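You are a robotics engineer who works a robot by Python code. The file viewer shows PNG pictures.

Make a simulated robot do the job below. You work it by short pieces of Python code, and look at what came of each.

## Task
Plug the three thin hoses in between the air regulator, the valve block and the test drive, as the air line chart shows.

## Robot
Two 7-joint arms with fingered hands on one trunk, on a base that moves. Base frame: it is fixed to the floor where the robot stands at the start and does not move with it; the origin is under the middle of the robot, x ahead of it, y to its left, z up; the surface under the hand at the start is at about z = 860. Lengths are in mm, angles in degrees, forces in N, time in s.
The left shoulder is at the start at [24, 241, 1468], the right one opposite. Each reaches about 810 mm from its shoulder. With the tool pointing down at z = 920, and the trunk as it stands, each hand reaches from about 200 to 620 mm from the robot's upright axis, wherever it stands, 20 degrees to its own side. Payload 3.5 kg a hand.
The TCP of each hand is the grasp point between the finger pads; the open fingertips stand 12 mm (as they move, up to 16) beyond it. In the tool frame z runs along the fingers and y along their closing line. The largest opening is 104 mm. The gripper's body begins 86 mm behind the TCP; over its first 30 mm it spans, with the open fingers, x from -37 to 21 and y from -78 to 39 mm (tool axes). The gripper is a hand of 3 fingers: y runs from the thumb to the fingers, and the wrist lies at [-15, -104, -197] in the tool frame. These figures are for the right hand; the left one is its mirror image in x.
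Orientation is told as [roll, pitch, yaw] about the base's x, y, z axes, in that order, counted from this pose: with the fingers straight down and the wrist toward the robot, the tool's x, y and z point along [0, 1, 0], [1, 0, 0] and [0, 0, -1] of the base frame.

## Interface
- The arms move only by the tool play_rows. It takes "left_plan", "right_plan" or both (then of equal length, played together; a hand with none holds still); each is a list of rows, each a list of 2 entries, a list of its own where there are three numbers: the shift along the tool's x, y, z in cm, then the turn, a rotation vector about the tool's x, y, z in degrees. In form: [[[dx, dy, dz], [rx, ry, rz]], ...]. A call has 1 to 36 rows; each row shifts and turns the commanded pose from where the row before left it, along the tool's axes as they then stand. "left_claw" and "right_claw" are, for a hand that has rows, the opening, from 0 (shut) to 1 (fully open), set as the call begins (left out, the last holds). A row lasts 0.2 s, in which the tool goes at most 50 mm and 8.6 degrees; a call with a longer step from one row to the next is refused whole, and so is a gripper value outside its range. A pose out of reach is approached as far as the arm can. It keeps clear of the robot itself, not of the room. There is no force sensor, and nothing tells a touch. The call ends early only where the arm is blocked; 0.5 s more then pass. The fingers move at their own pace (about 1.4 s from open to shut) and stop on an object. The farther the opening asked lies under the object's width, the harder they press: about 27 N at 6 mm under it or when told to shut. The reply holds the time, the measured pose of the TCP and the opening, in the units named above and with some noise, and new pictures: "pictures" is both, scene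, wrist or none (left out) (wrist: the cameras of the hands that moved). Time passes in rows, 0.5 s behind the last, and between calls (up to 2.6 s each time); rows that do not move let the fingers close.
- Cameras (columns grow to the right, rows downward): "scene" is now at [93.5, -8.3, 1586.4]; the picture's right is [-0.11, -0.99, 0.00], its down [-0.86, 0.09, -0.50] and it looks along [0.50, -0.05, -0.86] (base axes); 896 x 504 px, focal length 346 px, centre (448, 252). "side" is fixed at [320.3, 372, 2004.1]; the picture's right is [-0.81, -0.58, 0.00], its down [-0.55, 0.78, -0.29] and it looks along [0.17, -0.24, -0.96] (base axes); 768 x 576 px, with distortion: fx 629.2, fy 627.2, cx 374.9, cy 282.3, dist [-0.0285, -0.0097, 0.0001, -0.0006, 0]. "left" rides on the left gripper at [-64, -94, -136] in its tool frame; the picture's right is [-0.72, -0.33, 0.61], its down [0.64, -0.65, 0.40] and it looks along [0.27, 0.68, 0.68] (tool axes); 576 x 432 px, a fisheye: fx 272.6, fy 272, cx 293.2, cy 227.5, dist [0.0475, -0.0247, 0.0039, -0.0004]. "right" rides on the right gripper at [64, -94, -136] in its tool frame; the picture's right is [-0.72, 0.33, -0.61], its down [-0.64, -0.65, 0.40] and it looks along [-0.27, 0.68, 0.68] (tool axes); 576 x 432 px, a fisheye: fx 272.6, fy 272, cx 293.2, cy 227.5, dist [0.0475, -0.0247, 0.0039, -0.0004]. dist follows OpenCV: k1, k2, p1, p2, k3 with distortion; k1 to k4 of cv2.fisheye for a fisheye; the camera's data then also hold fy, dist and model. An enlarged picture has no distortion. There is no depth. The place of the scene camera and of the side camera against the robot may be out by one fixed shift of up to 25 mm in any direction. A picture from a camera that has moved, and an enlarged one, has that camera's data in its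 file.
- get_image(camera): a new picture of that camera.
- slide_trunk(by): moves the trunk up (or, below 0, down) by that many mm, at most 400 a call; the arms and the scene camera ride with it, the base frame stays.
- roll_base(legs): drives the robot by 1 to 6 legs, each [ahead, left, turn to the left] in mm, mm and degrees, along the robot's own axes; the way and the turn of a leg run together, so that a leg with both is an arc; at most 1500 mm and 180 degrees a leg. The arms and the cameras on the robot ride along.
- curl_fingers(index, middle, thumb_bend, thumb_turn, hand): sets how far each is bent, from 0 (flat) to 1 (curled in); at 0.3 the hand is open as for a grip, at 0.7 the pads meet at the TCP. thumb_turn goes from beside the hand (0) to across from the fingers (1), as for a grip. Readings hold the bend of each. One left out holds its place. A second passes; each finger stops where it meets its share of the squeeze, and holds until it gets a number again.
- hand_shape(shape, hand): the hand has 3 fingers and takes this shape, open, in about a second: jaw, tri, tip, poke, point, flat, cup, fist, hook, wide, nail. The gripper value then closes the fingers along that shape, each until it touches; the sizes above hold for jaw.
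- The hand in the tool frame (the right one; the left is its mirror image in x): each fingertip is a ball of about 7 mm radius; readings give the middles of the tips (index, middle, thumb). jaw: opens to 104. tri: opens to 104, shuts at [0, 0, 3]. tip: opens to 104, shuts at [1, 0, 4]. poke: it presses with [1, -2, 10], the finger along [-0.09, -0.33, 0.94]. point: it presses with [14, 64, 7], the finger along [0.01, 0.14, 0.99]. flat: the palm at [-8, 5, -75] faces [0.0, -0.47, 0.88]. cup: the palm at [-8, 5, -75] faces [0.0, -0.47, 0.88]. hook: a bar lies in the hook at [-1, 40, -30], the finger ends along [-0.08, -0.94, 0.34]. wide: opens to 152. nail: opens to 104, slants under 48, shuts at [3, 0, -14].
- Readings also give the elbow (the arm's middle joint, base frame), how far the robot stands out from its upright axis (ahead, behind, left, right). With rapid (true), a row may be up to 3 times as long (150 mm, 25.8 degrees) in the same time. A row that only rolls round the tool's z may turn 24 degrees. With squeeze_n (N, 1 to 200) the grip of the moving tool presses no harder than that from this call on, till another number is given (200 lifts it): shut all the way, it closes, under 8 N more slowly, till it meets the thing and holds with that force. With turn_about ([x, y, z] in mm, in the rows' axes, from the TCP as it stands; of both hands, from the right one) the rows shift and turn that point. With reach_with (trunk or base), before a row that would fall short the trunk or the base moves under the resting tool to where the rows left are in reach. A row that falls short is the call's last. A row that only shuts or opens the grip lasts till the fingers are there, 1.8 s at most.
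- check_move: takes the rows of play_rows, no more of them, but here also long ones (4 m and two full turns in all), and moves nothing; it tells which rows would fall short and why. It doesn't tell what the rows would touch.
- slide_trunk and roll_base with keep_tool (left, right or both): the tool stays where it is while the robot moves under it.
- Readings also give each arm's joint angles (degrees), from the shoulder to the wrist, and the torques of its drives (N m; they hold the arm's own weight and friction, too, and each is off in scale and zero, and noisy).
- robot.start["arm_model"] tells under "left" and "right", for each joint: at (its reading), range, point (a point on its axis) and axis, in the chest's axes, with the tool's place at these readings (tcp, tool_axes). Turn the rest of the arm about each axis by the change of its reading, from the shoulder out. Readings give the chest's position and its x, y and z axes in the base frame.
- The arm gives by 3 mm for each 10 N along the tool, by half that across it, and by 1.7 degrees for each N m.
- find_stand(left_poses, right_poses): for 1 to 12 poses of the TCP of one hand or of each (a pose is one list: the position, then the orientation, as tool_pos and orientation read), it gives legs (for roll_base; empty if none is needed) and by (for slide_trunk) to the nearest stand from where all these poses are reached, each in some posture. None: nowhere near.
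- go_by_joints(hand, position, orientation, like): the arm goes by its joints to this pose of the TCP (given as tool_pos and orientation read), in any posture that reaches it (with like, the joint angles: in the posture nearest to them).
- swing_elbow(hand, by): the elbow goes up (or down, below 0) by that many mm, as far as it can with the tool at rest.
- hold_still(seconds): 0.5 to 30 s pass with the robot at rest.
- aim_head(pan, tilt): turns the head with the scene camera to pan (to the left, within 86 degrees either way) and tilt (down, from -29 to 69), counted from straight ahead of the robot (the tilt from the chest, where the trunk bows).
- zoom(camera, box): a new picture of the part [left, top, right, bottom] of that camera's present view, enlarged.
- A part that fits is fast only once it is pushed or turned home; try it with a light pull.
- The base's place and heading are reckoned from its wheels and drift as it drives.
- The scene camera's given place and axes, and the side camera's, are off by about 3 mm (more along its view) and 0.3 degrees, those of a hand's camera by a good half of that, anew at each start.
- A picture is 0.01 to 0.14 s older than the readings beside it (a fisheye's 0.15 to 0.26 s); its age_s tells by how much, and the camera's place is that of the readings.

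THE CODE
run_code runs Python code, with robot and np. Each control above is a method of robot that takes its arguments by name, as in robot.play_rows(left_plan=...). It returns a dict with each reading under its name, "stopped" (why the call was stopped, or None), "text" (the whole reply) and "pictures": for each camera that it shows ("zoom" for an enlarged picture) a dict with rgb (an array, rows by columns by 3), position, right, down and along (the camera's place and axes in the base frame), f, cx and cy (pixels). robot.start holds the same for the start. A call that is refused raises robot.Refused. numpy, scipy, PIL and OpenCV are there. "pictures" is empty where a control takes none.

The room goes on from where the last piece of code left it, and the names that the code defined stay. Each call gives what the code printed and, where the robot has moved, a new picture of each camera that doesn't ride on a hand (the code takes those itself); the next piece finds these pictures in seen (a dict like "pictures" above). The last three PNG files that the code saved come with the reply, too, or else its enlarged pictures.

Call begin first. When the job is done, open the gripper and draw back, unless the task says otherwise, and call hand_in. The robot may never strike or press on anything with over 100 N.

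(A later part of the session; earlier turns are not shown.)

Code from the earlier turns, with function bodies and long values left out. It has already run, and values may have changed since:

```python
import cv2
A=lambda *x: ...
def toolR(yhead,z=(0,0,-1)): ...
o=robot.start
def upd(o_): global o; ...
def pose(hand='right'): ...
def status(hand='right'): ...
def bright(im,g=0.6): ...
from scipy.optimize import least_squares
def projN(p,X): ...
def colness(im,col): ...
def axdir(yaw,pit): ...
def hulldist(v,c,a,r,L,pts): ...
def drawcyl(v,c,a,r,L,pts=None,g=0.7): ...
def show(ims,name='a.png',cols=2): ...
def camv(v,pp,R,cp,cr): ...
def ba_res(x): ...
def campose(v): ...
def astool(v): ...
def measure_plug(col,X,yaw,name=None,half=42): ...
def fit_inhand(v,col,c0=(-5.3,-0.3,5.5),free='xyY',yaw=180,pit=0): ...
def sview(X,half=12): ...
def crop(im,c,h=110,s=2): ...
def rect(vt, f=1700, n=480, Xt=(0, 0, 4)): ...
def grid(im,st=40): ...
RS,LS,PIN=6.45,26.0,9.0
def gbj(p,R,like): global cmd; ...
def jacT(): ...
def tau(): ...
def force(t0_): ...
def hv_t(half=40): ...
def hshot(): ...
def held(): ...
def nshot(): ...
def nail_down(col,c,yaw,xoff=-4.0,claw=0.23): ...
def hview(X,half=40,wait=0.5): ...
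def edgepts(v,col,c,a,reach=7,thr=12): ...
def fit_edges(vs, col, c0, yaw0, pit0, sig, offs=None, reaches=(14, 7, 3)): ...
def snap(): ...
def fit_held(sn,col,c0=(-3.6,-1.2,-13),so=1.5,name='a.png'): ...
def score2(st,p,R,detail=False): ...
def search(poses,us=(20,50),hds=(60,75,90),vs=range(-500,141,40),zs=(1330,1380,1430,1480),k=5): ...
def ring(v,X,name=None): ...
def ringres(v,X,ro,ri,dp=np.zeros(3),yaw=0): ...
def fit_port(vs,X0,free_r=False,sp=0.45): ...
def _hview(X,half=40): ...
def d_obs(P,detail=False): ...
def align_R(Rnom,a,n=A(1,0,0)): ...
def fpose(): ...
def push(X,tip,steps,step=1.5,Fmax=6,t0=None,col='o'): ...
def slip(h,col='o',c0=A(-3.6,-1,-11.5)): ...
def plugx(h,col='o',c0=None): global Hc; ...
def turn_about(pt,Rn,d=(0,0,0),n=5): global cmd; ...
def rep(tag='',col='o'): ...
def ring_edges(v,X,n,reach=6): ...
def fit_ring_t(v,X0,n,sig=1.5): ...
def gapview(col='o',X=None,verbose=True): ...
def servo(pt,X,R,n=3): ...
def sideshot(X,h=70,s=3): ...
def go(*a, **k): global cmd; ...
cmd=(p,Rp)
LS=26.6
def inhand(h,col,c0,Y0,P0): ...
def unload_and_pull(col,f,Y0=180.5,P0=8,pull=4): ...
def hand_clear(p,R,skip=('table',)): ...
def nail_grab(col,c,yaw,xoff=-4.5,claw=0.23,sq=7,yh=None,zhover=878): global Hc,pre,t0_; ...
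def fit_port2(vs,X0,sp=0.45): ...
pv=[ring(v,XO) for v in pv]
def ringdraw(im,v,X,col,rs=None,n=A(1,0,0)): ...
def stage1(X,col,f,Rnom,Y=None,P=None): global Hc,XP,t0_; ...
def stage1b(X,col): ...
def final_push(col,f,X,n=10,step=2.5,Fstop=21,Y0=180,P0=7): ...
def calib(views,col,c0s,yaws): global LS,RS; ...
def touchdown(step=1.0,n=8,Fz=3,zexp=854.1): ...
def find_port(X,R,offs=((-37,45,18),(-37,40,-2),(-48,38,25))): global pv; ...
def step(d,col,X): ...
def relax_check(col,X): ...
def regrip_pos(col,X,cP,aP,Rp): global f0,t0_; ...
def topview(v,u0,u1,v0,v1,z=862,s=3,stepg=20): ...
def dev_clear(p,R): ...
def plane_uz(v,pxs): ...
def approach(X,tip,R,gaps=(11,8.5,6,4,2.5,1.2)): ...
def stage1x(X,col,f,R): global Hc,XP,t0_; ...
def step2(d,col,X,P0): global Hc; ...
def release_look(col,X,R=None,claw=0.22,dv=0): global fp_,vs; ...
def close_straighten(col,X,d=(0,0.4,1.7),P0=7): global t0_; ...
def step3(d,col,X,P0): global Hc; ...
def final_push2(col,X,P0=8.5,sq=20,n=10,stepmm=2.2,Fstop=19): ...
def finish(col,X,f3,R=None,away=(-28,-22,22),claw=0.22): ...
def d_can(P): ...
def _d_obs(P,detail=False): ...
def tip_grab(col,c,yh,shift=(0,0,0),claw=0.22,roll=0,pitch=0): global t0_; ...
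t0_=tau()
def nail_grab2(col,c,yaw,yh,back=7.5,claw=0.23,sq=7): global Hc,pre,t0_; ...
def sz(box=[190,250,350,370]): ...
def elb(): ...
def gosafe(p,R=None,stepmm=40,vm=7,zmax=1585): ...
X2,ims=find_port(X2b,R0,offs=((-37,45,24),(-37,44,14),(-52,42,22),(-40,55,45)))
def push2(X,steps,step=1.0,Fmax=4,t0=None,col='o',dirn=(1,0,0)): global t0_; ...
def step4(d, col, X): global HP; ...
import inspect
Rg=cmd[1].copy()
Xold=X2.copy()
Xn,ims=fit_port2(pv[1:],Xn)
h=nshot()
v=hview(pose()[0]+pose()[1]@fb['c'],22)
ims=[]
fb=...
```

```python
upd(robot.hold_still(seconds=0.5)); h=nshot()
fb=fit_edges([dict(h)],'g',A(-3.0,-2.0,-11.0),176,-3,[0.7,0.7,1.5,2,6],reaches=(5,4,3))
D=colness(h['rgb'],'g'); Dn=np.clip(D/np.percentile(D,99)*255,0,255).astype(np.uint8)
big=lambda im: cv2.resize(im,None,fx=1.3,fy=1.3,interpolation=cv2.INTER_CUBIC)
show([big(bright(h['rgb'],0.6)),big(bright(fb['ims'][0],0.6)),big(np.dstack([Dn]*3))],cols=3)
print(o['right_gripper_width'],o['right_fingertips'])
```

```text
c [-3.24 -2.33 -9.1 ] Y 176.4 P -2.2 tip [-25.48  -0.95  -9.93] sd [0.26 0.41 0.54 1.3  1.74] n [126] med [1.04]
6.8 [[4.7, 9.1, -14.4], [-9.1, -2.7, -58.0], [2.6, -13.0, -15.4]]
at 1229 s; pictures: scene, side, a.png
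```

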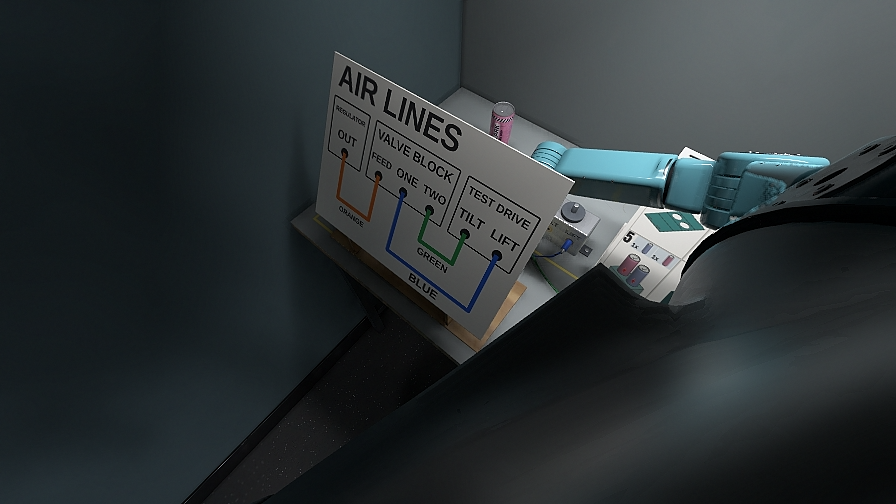

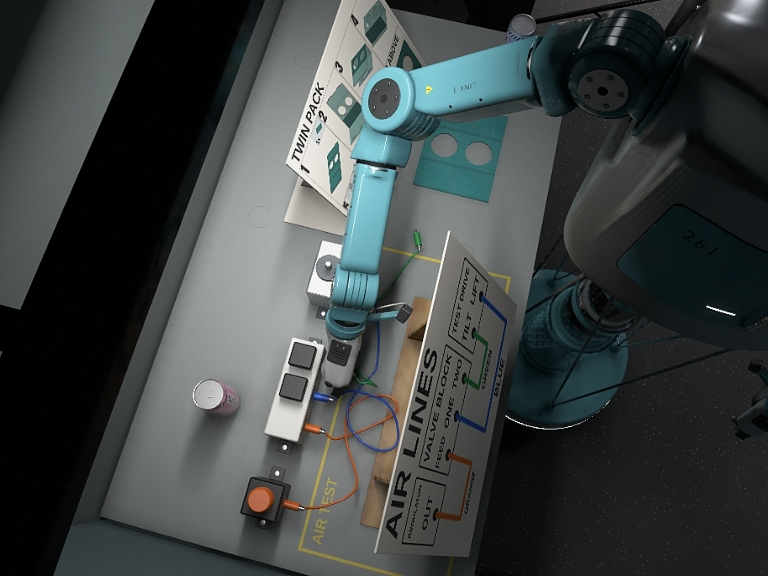

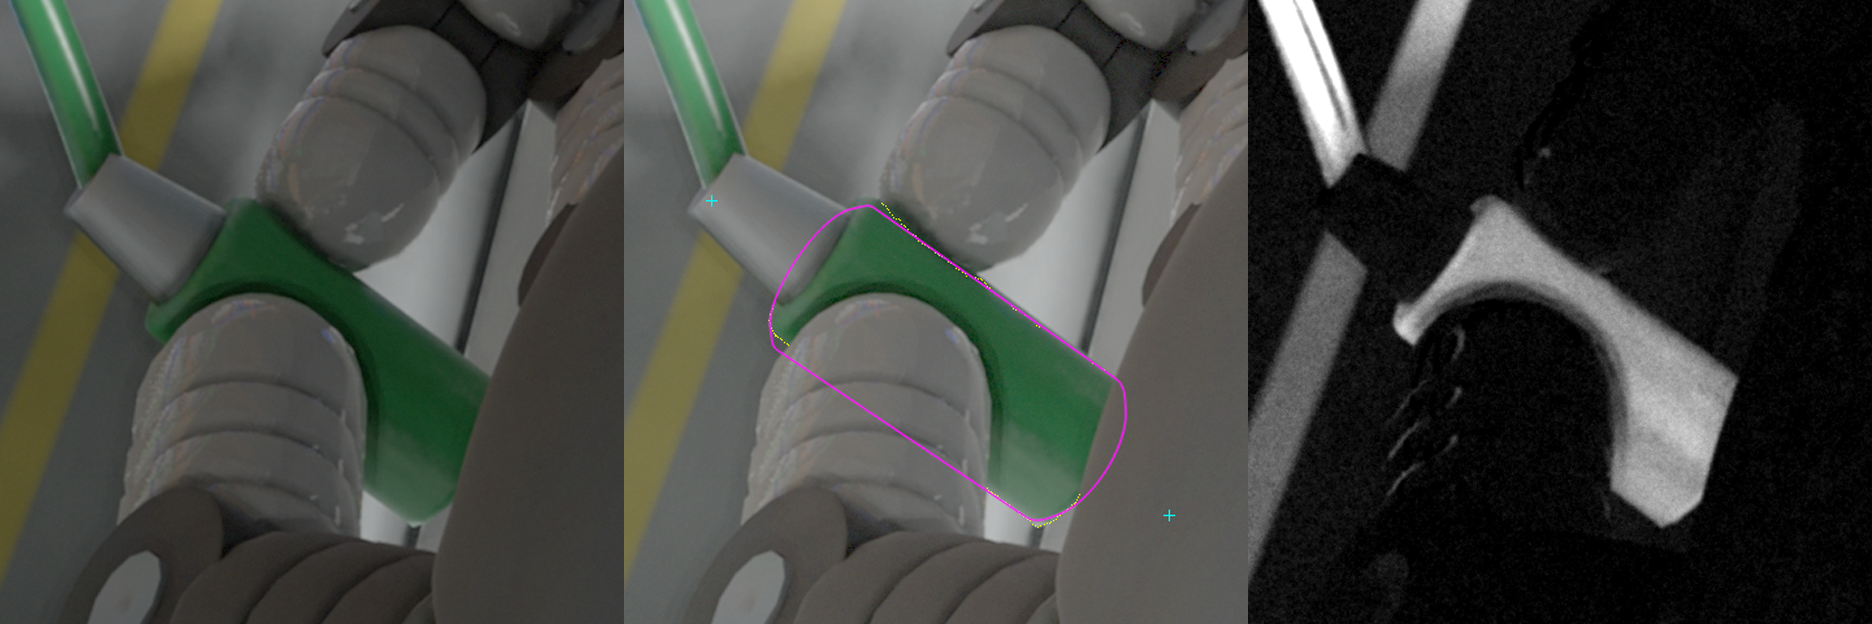

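```python
def conehull(v,c,a):
    e1=np.cross(a,[0,0,1.]); e1/=np.linalg.norm(e1); e2=np.cross(a,e1); th=np.linspace(0,2*np.pi,24,endpoint=False); ci=np.outer(np.cos(th),e1)+np.outer(np.sin(th),e2)
    pts=np.vstack([c-a*(LS/2-2.5)+4.9*ci,c-a*(LS/2+10)+4.0*ci]); return cv2.convexHull(projN(v,pts).astype(np.float32))
def fitH(h,col,c0,Y0,P0,sx=2,sY=4,sP=4,sz_=1.0,sy=0.4,reaches=(12,7,4,3),ypin=None):
    v=dict(h); ft=np.array(o['right_fingertips']); mid=(ft[0]+ft[2])/2; ypin=mid[1]+0.0 if ypin is None else ypin
    a0=axdir(Y0,P0); zp0=c0[2]+(mid[0]-c0[0])*a0[2]/a0[0]; x=np.r_[c0,Y0,P0]; x0=x.copy()
    for reach in reaches:
        E=edgepts(v,col,x[:3],axdir(x[3],x[4]),reach); H=conehull(v,x[:3],axdir(x[3],x[4]))
        E=np.array([e for e in E if cv2.pointPolygonTest(H,(float(e[0]),float(e[1])),True)<0])
        def res(x,fs):
            a=axdir(x[3],x[4]); e=hulldist(v,x[:3],a,RS,LS,E)-0.5; pp=x[:3]+a*(mid[0]-x[0])/a[0]
            return np.r_[np.sign(e)*np.sqrt(np.log1p((e/fs)**2))*fs*0.5,(x[0]-x0[0])/sx,(pp[1]-ypin)/sy,(pp[2]-zp0)/sz_,(x[3]-Y0)/sY,(x[4]-P0)/sP]
        sol=least_squares(res,x,args=(max(0.7,reach/4),),max_nfev=25); x=sol.x
    a=axdir(x[3],x[4]); d=dict(c=x[:3],Y=x[3],P=x[4],a=a,n=[len(E)],tip=x[:3]+a*(LS/2+PIN),pp=x[:3]+a*(mid[0]-x[0])/a[0])
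    d['med']=[round(float(np.median(np.abs(hulldist(v,x[:3],a,RS,LS,E)-0.5))),2)]; d['sd']=np.sqrt(np.diag(np.linalg.inv(sol.jac.T@sol.jac)))
    d['ims']=[drawcyl(v,d['c'],a,RS,LS,np.clip(np.round(E),0,np.array(v['rgb'].shape[1::-1])-1))]
    return d
ims=[]
for Y0,P0 in ((176,-6),(182,-6),(180,0)):
    fb=fitH(h,'g',A(-3.2,-2.0,-11.0),Y0,P0,sY=8,sP=8,sz_=1.5); ims.append(bright(fb['ims'][0],0.6)); print(fb['c'],'Y %.1f P %.1f'%(fb['Y'],fb['P']),'tip',fb['tip'],'pp',fb['pp'],fb['med'],fb['n'],fb['sd'])
show(ims,cols=3)
```

```text
[-3.6  -1.82 -8.34] Y 177.8 P -4.4 tip [-25.82  -0.98 -10.04] pp [ 3.65 -2.09 -7.79] [0.91] [114] [0.21 0.28 0.37 1.25 1.77]
[-3.58 -1.82 -8.35] Y 178.1 P -4.7 tip [-25.8   -1.08 -10.16] pp [ 3.65 -2.06 -7.76] [0.93] [113] [0.2  0.28 0.37 1.28 1.81]
[-3.57 -1.86 -8.4 ] Y 177.5 P -3.9 tip [-25.8   -0.91  -9.93] pp [ 3.65 -2.17 -7.9 ] [0.95] [114] [0.21 0.28 0.38 1.22 1.73]
at 1229 s; pictures: a.png
```

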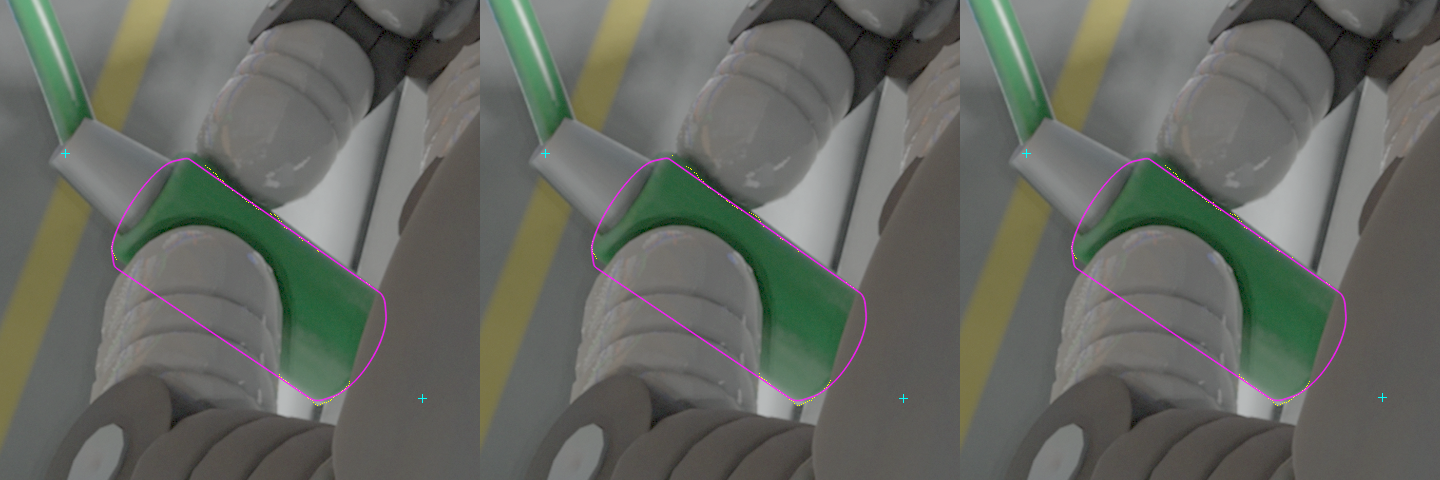

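```python
res=[]
for Y0 in (168,174,180,186,192):
    for P0 in (-12,-4,4,12):
        try:
            f=fitH(h,'g',A(-3.2,-2.0,-10.5-0.115*(-P0-6)),Y0,P0,sY=10,sP=10,sz_=3,sy=2)
            res.append((f['med'][0],Y0,P0,f))
        except Exception as e: pass
res.sort(key=lambda r:r[0])
for m,Y0,P0,f in res[:8]: print(m,Y0,P0,f['c'],'Y %.1f P %.1f'%(f['Y'],f['P']),'tip',f['tip'],'pp',f['pp'],f['n'])
show([bright(r[3]['ims'][0],0.6) for r in res[:3]],cols=3)
```

```text
0.85 174 -4 [-3.92 -1.27 -7.63] Y 180.0 P -7.1 tip [-26.05  -1.26 -10.37] pp [ 3.65 -1.27 -6.69] [122]
0.88 192 -12 [-4.25 -0.83 -7.12] Y 185.9 P -15.0 tip [-25.68  -3.05 -12.88] pp [ 3.65 -0.01 -5.  ] [124]
0.92 168 -4 [-3.86 -1.42 -7.8 ] Y 178.9 P -5.6 tip [-26.05  -0.98  -9.98] pp [ 3.65 -1.56 -7.07] [122]
0.93 180 12 [-4.08 -2.25 -5.94] Y 181.7 P 10.1 tip [-26.02  -2.89  -2.03] pp [ 3.65 -2.02 -7.32] [103]
0.94 180 4 [-3.84 -1.44 -7.82] Y 178.9 P -5.6 tip [-26.03  -0.99 -10.  ] pp [ 3.65 -1.58 -7.09] [121]
0.96 174 4 [-3.79 -1.56 -7.99] Y 177.9 P -4.3 tip [-26.01  -0.76  -9.65] pp [ 3.65 -1.83 -7.44] [122]
1.0 180 -4 [-4.05 -1.04 -7.34] Y 182.4 P -10.5 tip [-25.95  -1.98 -11.4 ] pp [ 3.65 -0.72 -5.91] [123]
1.0 186 -4 [-4.02 -1.06 -7.39] Y 183.1 P -11.3 tip [-25.85  -2.24 -11.77] pp [ 3.65 -0.65 -5.85] [121]
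at 1229 s; pictures: a.png
```

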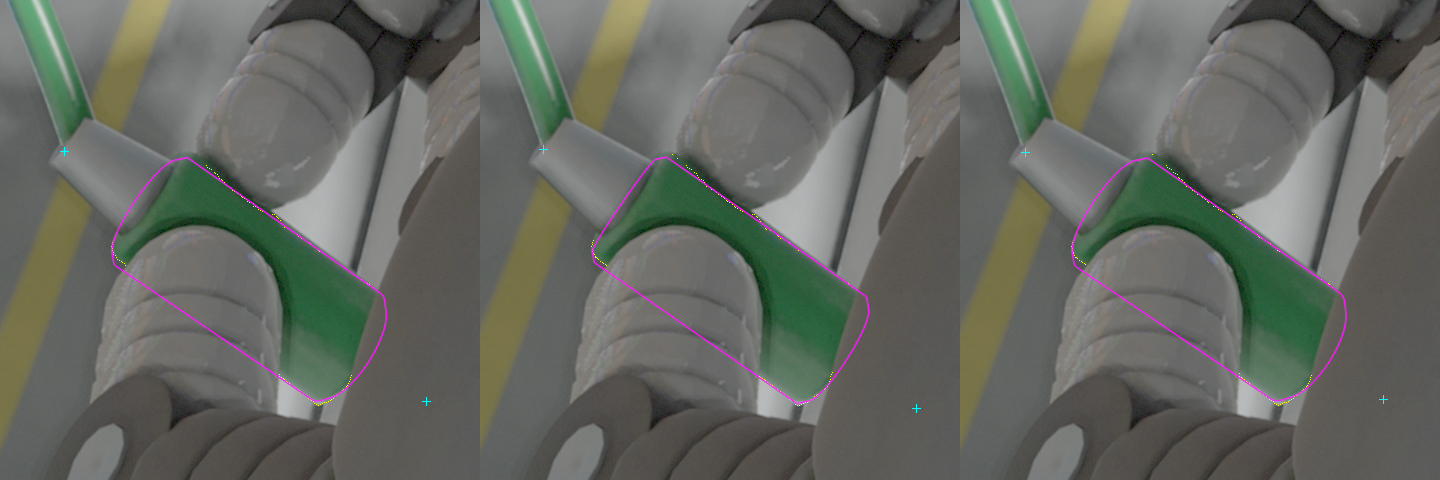

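```python
X2=Xn.copy(); XP=X2
go((540.5,81.5,888),vm=3,quiet=True,hold=2); p,Rm=fpose(); h=nshot()
res=[]
for Y0 in (172,178,184):
    for P0 in (-8,-2,4):
        f=fitH(h,'g',A(-3.2,-2.0,-10.5-0.115*(-P0-6)),Y0,P0,sY=10,sP=10,sz_=3,sy=1); res.append((f['med'][0],Y0,P0,f))
res.sort(key=lambda r:r[0])
for m,Y0,P0,f in res[:6]: print(m,Y0,P0,f['c'],'Y %.1f P %.1f'%(f['Y'],f['P']),'tip',f['tip'],'pp',f['pp'],f['n'],'world',p+Rm@f['tip']-X2)
show([bright(h['rgb'],0.6)]+[bright(r[3]['ims'][0],0.6) for r in res[:2]],cols=3); status()
```

```text
0.66 184 -8 [-3.45 -1.29 -8.63] Y 183.6 P -13.7 tip [-25.08  -2.63 -13.91] pp [ 3.65 -0.85 -6.9 ] [143] world [-6.68 -2.46  3.1 ]
0.69 184 4 [-3.4  -1.38 -8.73] Y 181.7 P -11.3 tip [-25.26  -2.03 -13.09] pp [ 3.65 -1.17 -7.33] [149] world [-6.42 -1.9   2.26]
0.73 178 -8 [-3.44 -1.3  -8.64] Y 183.0 P -13.0 tip [-25.14  -2.44 -13.66] pp [ 3.65 -0.93 -7.  ] [145] world [-6.59 -2.29  2.84]
0.76 172 -2 [-3.39 -1.4  -8.76] Y 181.6 P -11.1 tip [-25.26  -1.99 -13.04] pp [ 3.65 -1.21 -7.38] [146] world [-6.42 -1.87  2.21]
0.77 178 4 [-3.38 -1.43 -8.79] Y 181.2 P -10.7 tip [-25.28  -1.9  -12.92] pp [ 3.65 -1.28 -7.46] [148] world [-6.39 -1.78  2.09]
0.78 172 -8 [-3.41 -1.36 -8.7 ] Y 182.0 P -11.7 tip [-25.24  -2.11 -13.21] pp [ 3.65 -1.12 -7.24] [144] world [-6.46 -1.98  2.39]
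right tcp [539.16  81.3  888.1 ] yhead 83.8 zax [   0.   -2. -100.] w 6.8 q [15.8, 54.7, -43.0, 80.7, 47.1, -28.7, 14.1] 
   elbow [ 522.64 -263.64 1227.43] wrist [ 541.97  -20.35 1090.27] clear up (122, 'chart') fore (86, 'chart') cam (32, 'rib') stand [  39.71 -231.54   74.7  1406.8 ] t 1231.0
at 1231 s; pictures: scene, side, a.png
```

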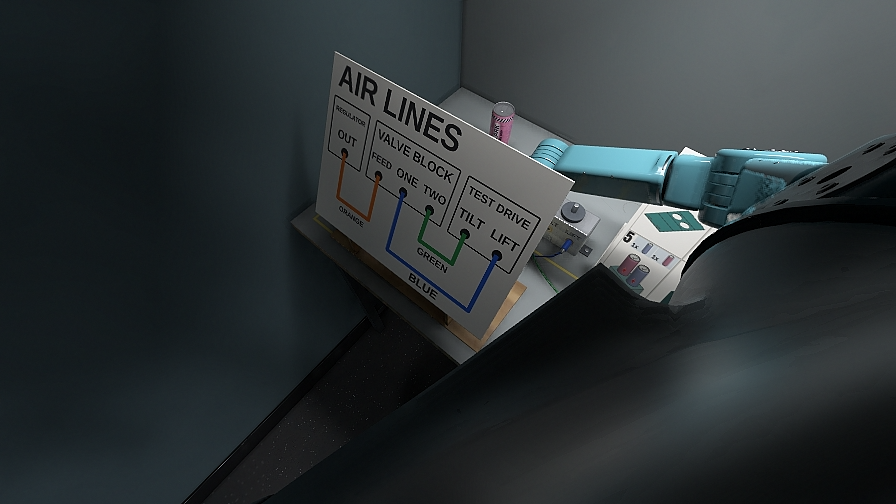

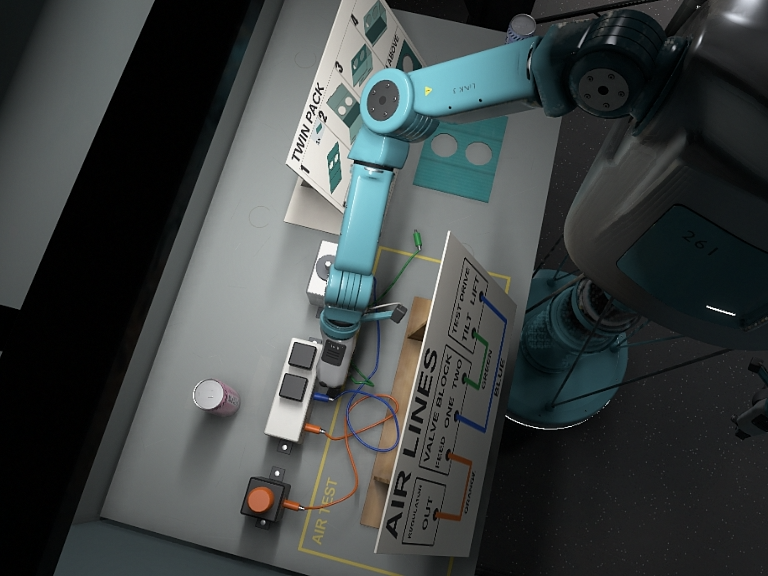

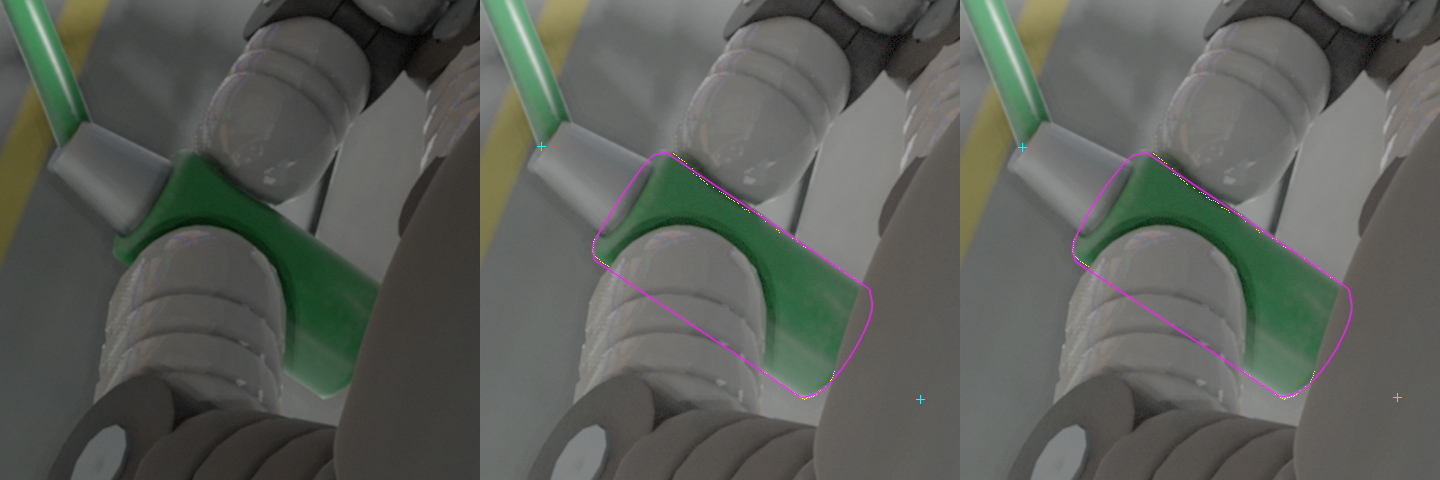

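```python
ft=np.array(o['right_fingertips']); print(ft)
im=np.ascontiguousarray(bright(h['rgb'],0.6)).astype(np.uint8); im=cv2.resize(im,None,fx=1.6,fy=1.6,interpolation=cv2.INTER_CUBIC)
for q in (ft[0],ft[2]):
    c=projN(h,q); r=7*h['f']/((q-np.array(h['position']))@np.array(h['along']))
    cv2.circle(im,(int(c[0]*1.6),int(c[1]*1.6)),int(r*1.6),(255,255,0),1); cv2.circle(im,(int(c[0]*1.6),int(c[1]*1.6)),2,(255,0,0),-1)
s=sz((310,340,380,410))
show([im,cv2.resize(np.asarray(s['rgb'] if isinstance(s,dict) else s).astype(np.uint8),(768,768))])
```

```text
[[  4.7   9.1 -14.4]
 [ -9.1  -2.7 -58. ]
 [  2.6 -13.  -15.4]]
at 1231 s; pictures: a.png
```

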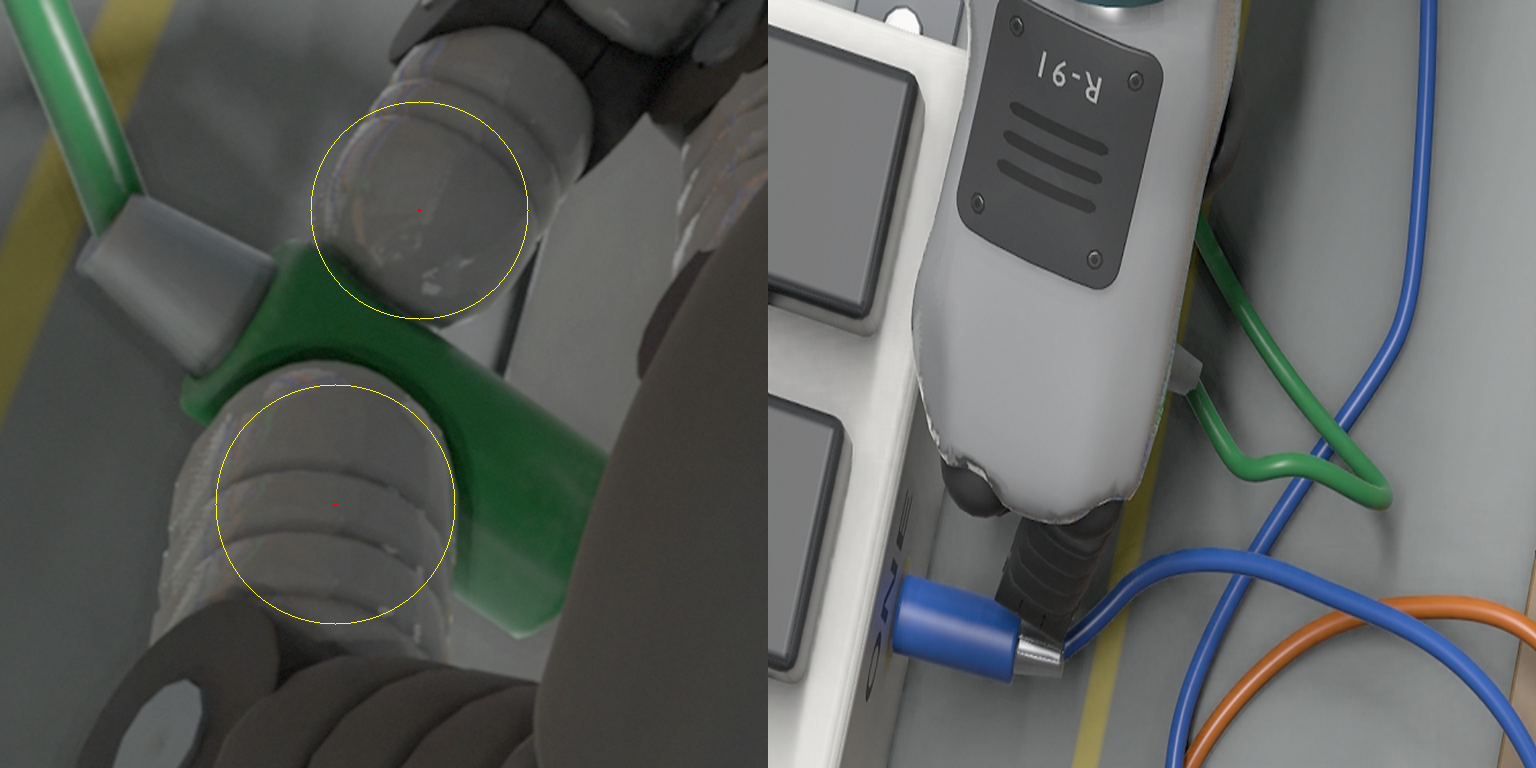

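```python
for u,v in ((538,60),(538,70),(540,80),(542,50),(540,40)):
    p=A(u,v,853); R=toolR(86)
    try: print(u,v,hand_clear(p,R),dev_clear(p,R))
    except Exception as e: print(e)
```

```text
538 60 (26.7, 'rib', (np.float64(65.4145387940944), np.float64(-97.22119814614142), np.float64(-138.90028698523088))) (-8.3, 'valve', (np.int64(-8), np.int64(0), np.int64(-100)))
538 70 (24.8, 'rib', (np.float64(65.4145387940944), np.float64(-97.22119814614142), np.float64(-138.90028698523088))) (-8.3, 'valve', (np.int64(-8), np.int64(0), np.int64(-100)))
540 80 (26.7, 'rib', (np.float64(65.4145387940944), np.float64(-97.22119814614142), np.float64(-138.90028698523088))) (-10.0, 'valve', (np.int64(-8), np.int64(0), np.int64(-100)))
542 50 (33.9, 'rib', (np.float64(65.4145387940944), np.float64(-97.22119814614142), np.float64(-138.90028698523088))) (-11.6, 'valve', (np.int64(-8), np.int64(0), np.int64(-100)))
540 40 (37.0, 'rib', (np.float64(65.4145387940944), np.float64(-97.22119814614142), np.float64(-138.90028698523088))) (-9.3, 'valve', (np.int64(-8), np.int64(0), np.int64(-100)))
at 1231 s; pictures: none, as the robot has not moved
```

```python
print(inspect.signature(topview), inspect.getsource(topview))
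go((528,95,900),vm=5,quiet=True)
upd(robot.hold_still(seconds=0.5))
v=hview(A(520,50,860),110,wait=0)
tv=topview(v,440,600,-30,150)
show([bright(v['rgb'],0.7),tv])
for u,vv,y in ((526,62,90),(526,62,95),(524,62,98),(528,55,95)):
    p=A(u,vv,853); R=toolR(y); print(u,vv,y,hand_clear(p,R)[:2],dev_clear(p,R))
print(o['right_gripper_width'])
```

```text
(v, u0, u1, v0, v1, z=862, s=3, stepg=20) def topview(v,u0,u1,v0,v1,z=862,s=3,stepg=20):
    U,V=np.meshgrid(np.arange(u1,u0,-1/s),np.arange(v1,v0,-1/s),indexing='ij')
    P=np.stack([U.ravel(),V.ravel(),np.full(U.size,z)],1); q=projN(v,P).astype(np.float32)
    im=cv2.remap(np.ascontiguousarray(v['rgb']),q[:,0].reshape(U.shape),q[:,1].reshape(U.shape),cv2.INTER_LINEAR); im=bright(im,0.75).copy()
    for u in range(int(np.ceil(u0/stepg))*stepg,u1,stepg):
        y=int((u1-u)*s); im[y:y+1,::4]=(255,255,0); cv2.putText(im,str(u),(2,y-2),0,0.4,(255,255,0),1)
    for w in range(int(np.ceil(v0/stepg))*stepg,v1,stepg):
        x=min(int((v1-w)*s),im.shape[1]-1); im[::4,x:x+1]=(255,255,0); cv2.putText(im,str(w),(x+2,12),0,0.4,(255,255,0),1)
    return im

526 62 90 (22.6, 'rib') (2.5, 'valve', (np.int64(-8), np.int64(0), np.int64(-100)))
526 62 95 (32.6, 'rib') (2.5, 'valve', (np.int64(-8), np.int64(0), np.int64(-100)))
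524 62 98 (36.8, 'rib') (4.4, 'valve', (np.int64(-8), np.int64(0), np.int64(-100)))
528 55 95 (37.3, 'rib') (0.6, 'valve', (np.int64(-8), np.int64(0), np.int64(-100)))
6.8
at 1233 s; pictures: scene, side, a.png
```

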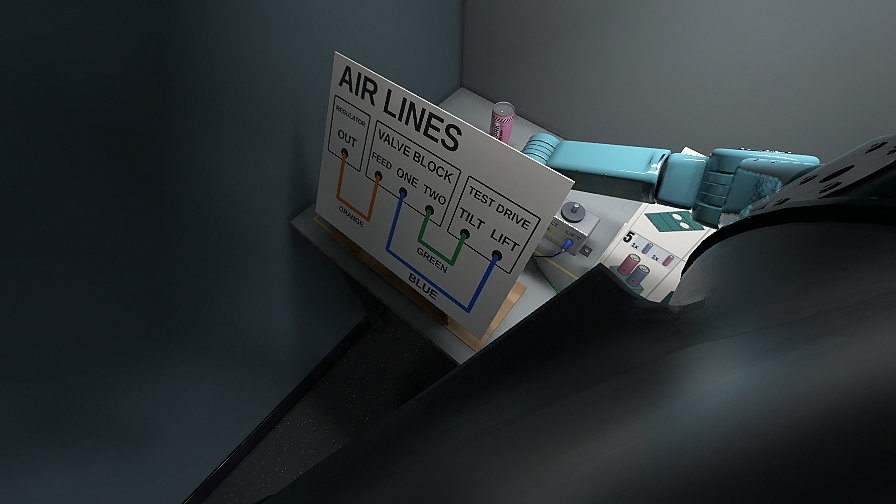

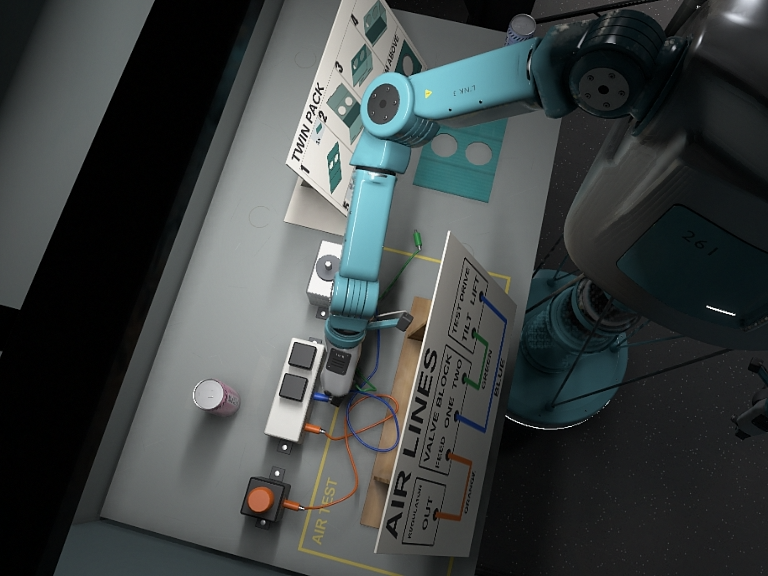

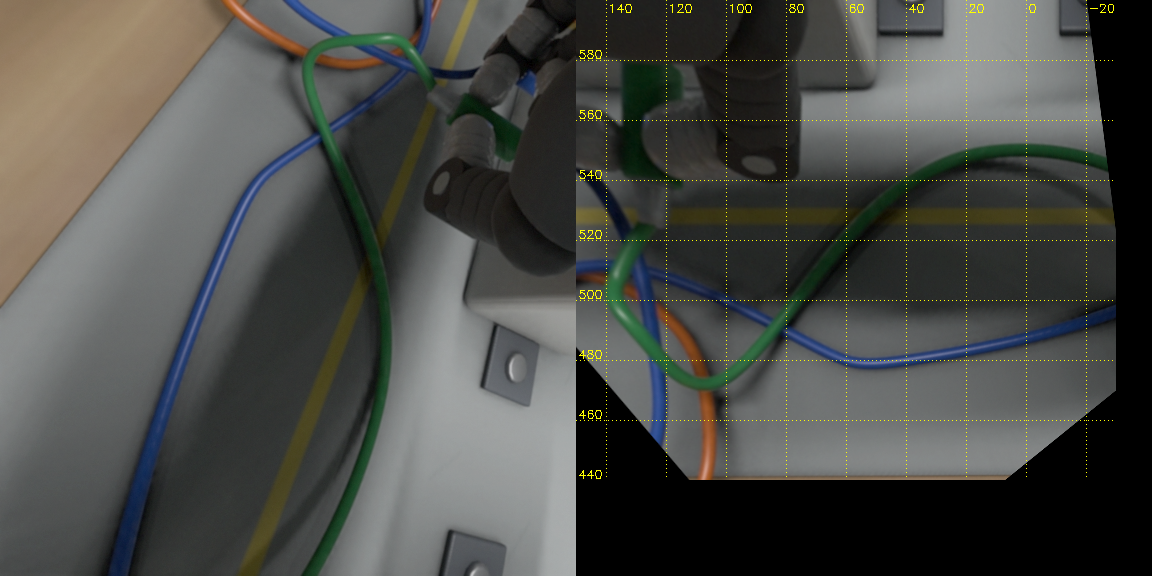

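```python
go((526.5,83,900),toolR(91),vm=4,wm=2,quiet=True)
go((526.5,83,868),vm=5,quiet=True)
v=hview(A(520,75,862),60)
s=sz((310,340,380,410))
show([bright(v['rgb'],0.7),topview(v,460,580,20,150),cv2.resize(np.asarray(s['rgb'] if isinstance(s,dict) else s).astype(np.uint8),(576,576))],cols=3); status()
```

```text
right tcp [525.62  82.07 869.2 ] yhead 90.7 zax [  -0.   -1. -100.] w 6.7 q [18.3, 53.3, -48.6, 75.9, 58.1, -22.6, -0.4] 
   elbow [ 519.1  -254.42 1223.05] wrist [ 540.9   -22.4  1067.89] clear up (115, 'chart') fore (87, 'chart') cam (24, 'rib') stand [  39.71 -231.54   74.7  1406.8 ] t 1237.2
at 1237 s; pictures: scene, side, a.png
```

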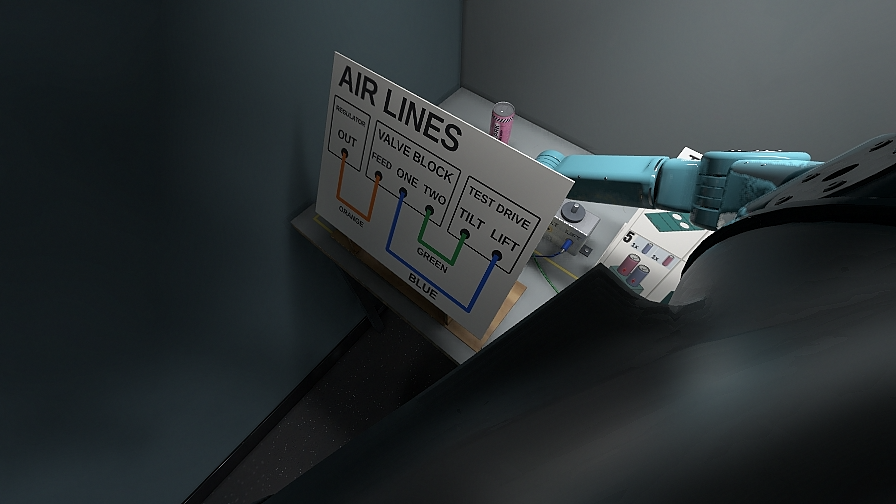

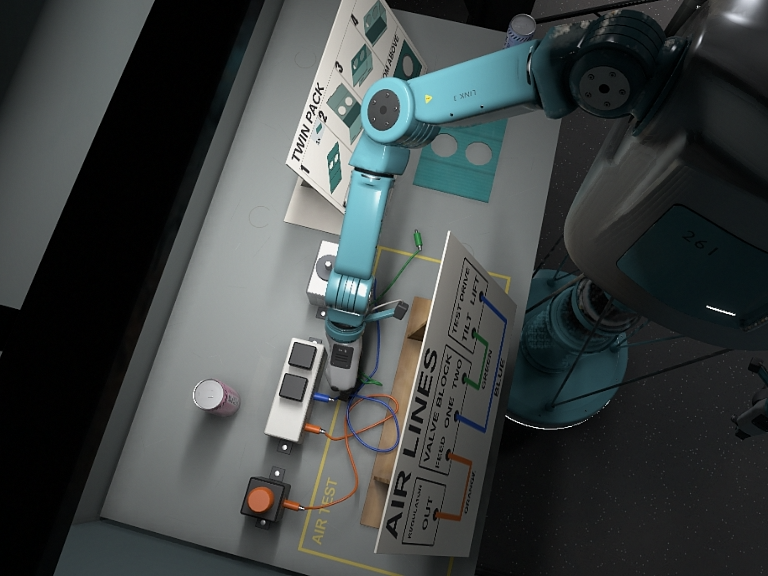

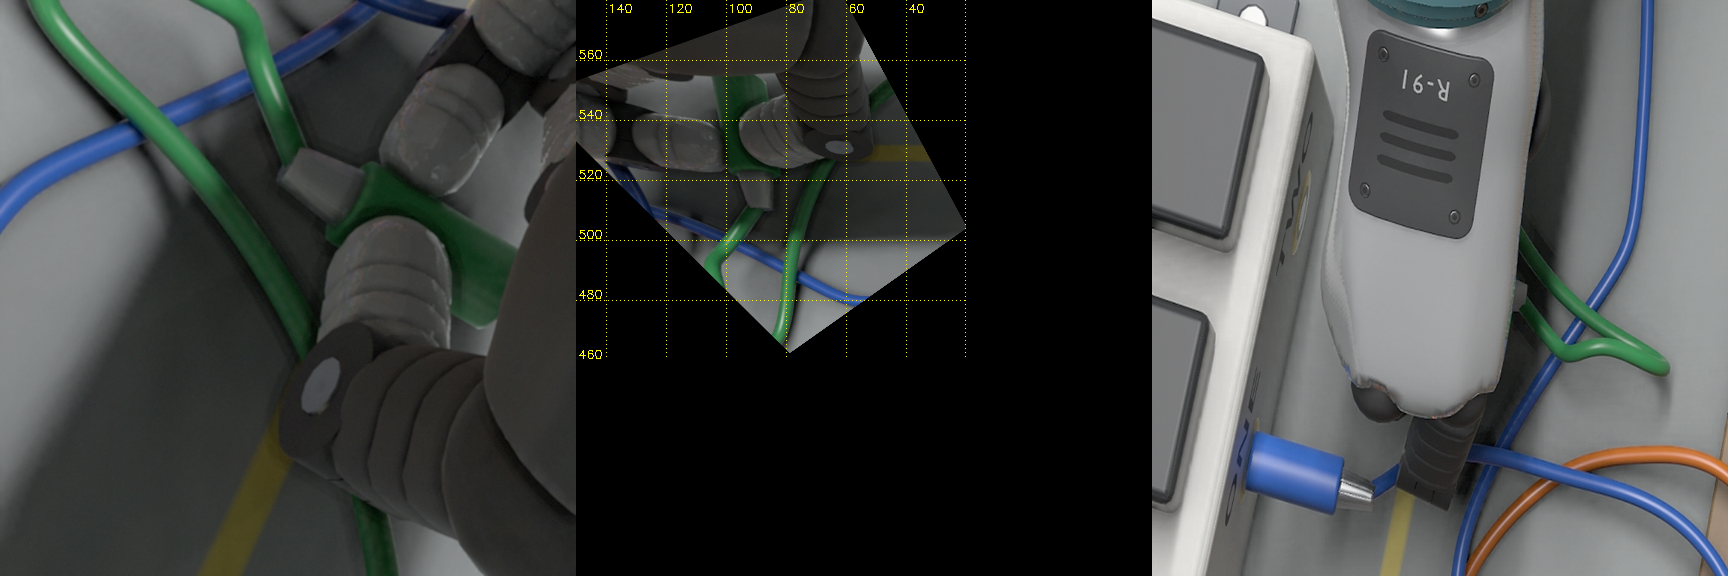

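```python
for u,vv,y in ((521,18,90),(521,18,95),(522,50,93)):
    for z in (853,885):
        p=A(u,vv,z); R=toolR(y); print(u,vv,y,z,hand_clear(p,R)[:2],dev_clear(p,R))
go((526.5,83,882),vm=5,quiet=True)
go((523,50,882),toolR(94),vm=5,wm=2,quiet=True)
go((521,18,882),toolR(92),vm=5,wm=2,quiet=True)
v=hview(A(515,25,862),100)
s=sz((305,310,395,400))
show([bright(v['rgb'],0.7),topview(v,440,600,-40,130),cv2.resize(np.asarray(s['rgb'] if isinstance(s,dict) else s).astype(np.uint8),(576,576))],cols=3); status()
```

```text
521 18 90 853 (47.2, 'rib') (11.8, 'drive', (np.int64(-12), np.int64(-55), np.int64(-130)))
521 18 90 885 (50.5, 'rib') (18.2, 'valve', (np.int64(-12), np.int64(38), np.int64(-70)))
521 18 95 853 (56.6, 'rib') (9.0, 'drive', (np.int64(-12), np.int64(-55), np.int64(-130)))
521 18 95 885 (60.0, 'rib') (14.5, 'drive', (np.int64(-3), np.int64(-50), np.int64(-70)))
522 50 93 853 (30.8, 'rib') (6.2, 'valve', (np.int64(-8), np.int64(0), np.int64(-100)))
522 50 93 885 (35.4, 'rib') (19.1, 'valve', (np.int64(-12), np.int64(38), np.int64(-70)))
right tcp [520.13  17.35 883.6 ] yhead 91.8 zax [  -0.   -1. -100.] w 6.5 q [4.2, 63.0, -42.5, 89.6, 49.5, -18.9, 10.2] 
   elbow [ 536.35 -307.96 1253.45] wrist [ 537.86  -86.16 1082.63] clear up (137, 'twinB') fore (83, 'twinF') cam (35, 'prop') stand [  39.71 -231.54   74.7  1406.8 ] t 1245.8
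at 1246 s; pictures: scene, side, a.png
```

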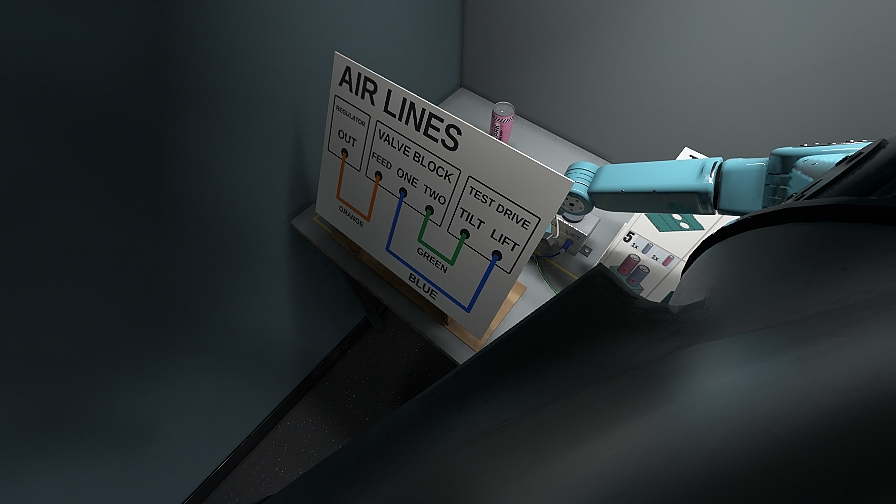

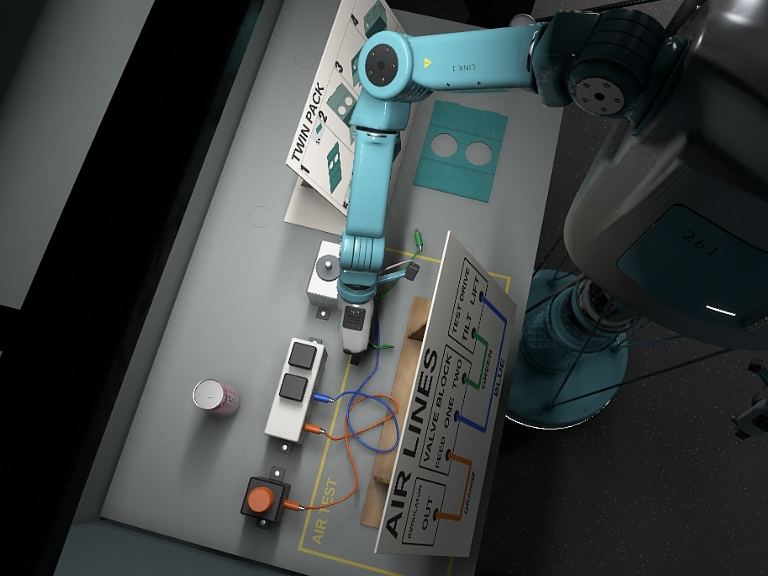

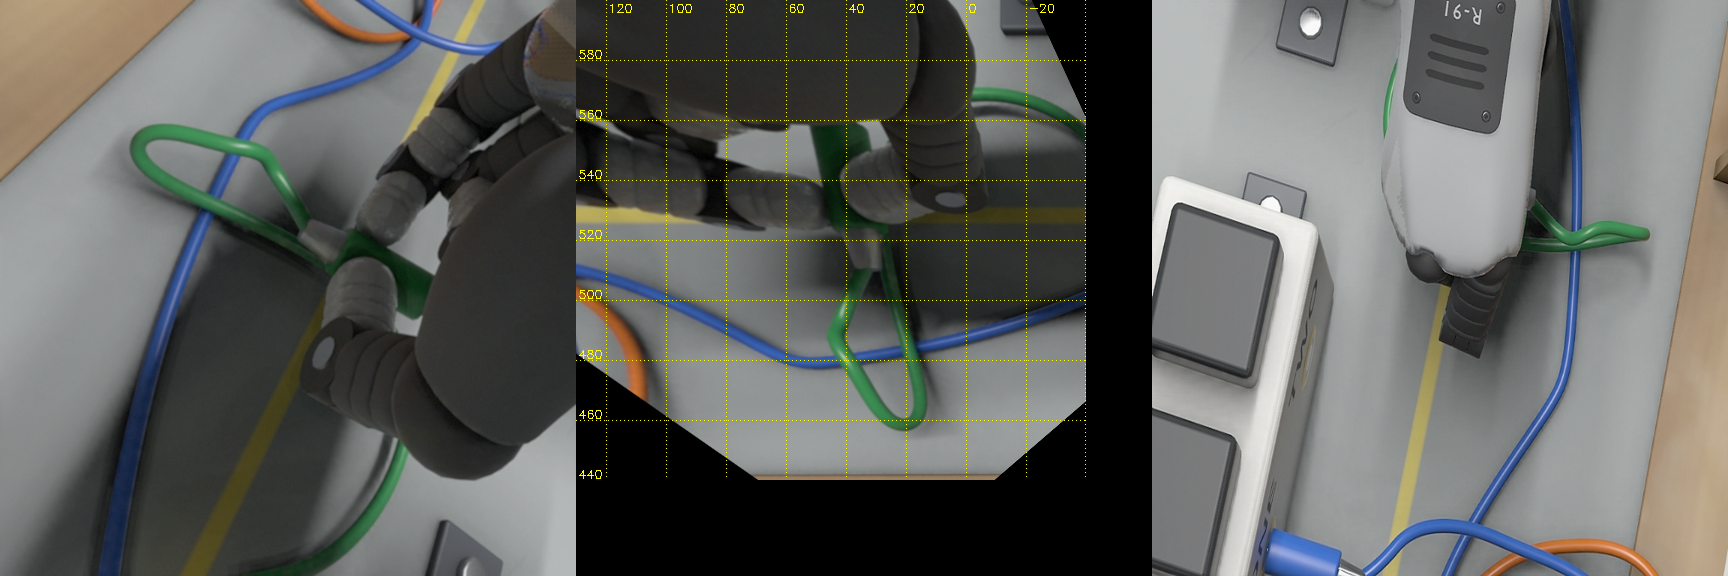

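```python
go((523,45,880),toolR(94),vm=5,wm=2,quiet=True)
go((524,65,872),toolR(93),vm=5,wm=2,quiet=True)
v=hview(A(515,50,862),80)
s=sz((310,330,390,410))
show([bright(v['rgb'],0.7),topview(v,440,600,-20,150),cv2.resize(np.asarray(s['rgb'] if isinstance(s,dict) else s).astype(np.uint8),(576,576))],cols=3); status()
```

```text
right tcp [522.03  62.97 872.8 ] yhead 92.9 zax [  -0.   -1. -100.] w 6.5 q [16.1, 56.6, -49.2, 79.6, 59.4, -21.1, -1.2] 
   elbow [ 526.71 -267.66 1233.12] wrist [ 542.1   -39.24 1071.97] clear up (127, 'chart') fore (91, 'rib') cam (27, 'rib') stand [  39.71 -231.54   74.7  1406.8 ] t 1249.4
at 1250 s; pictures: scene, side, a.png
```

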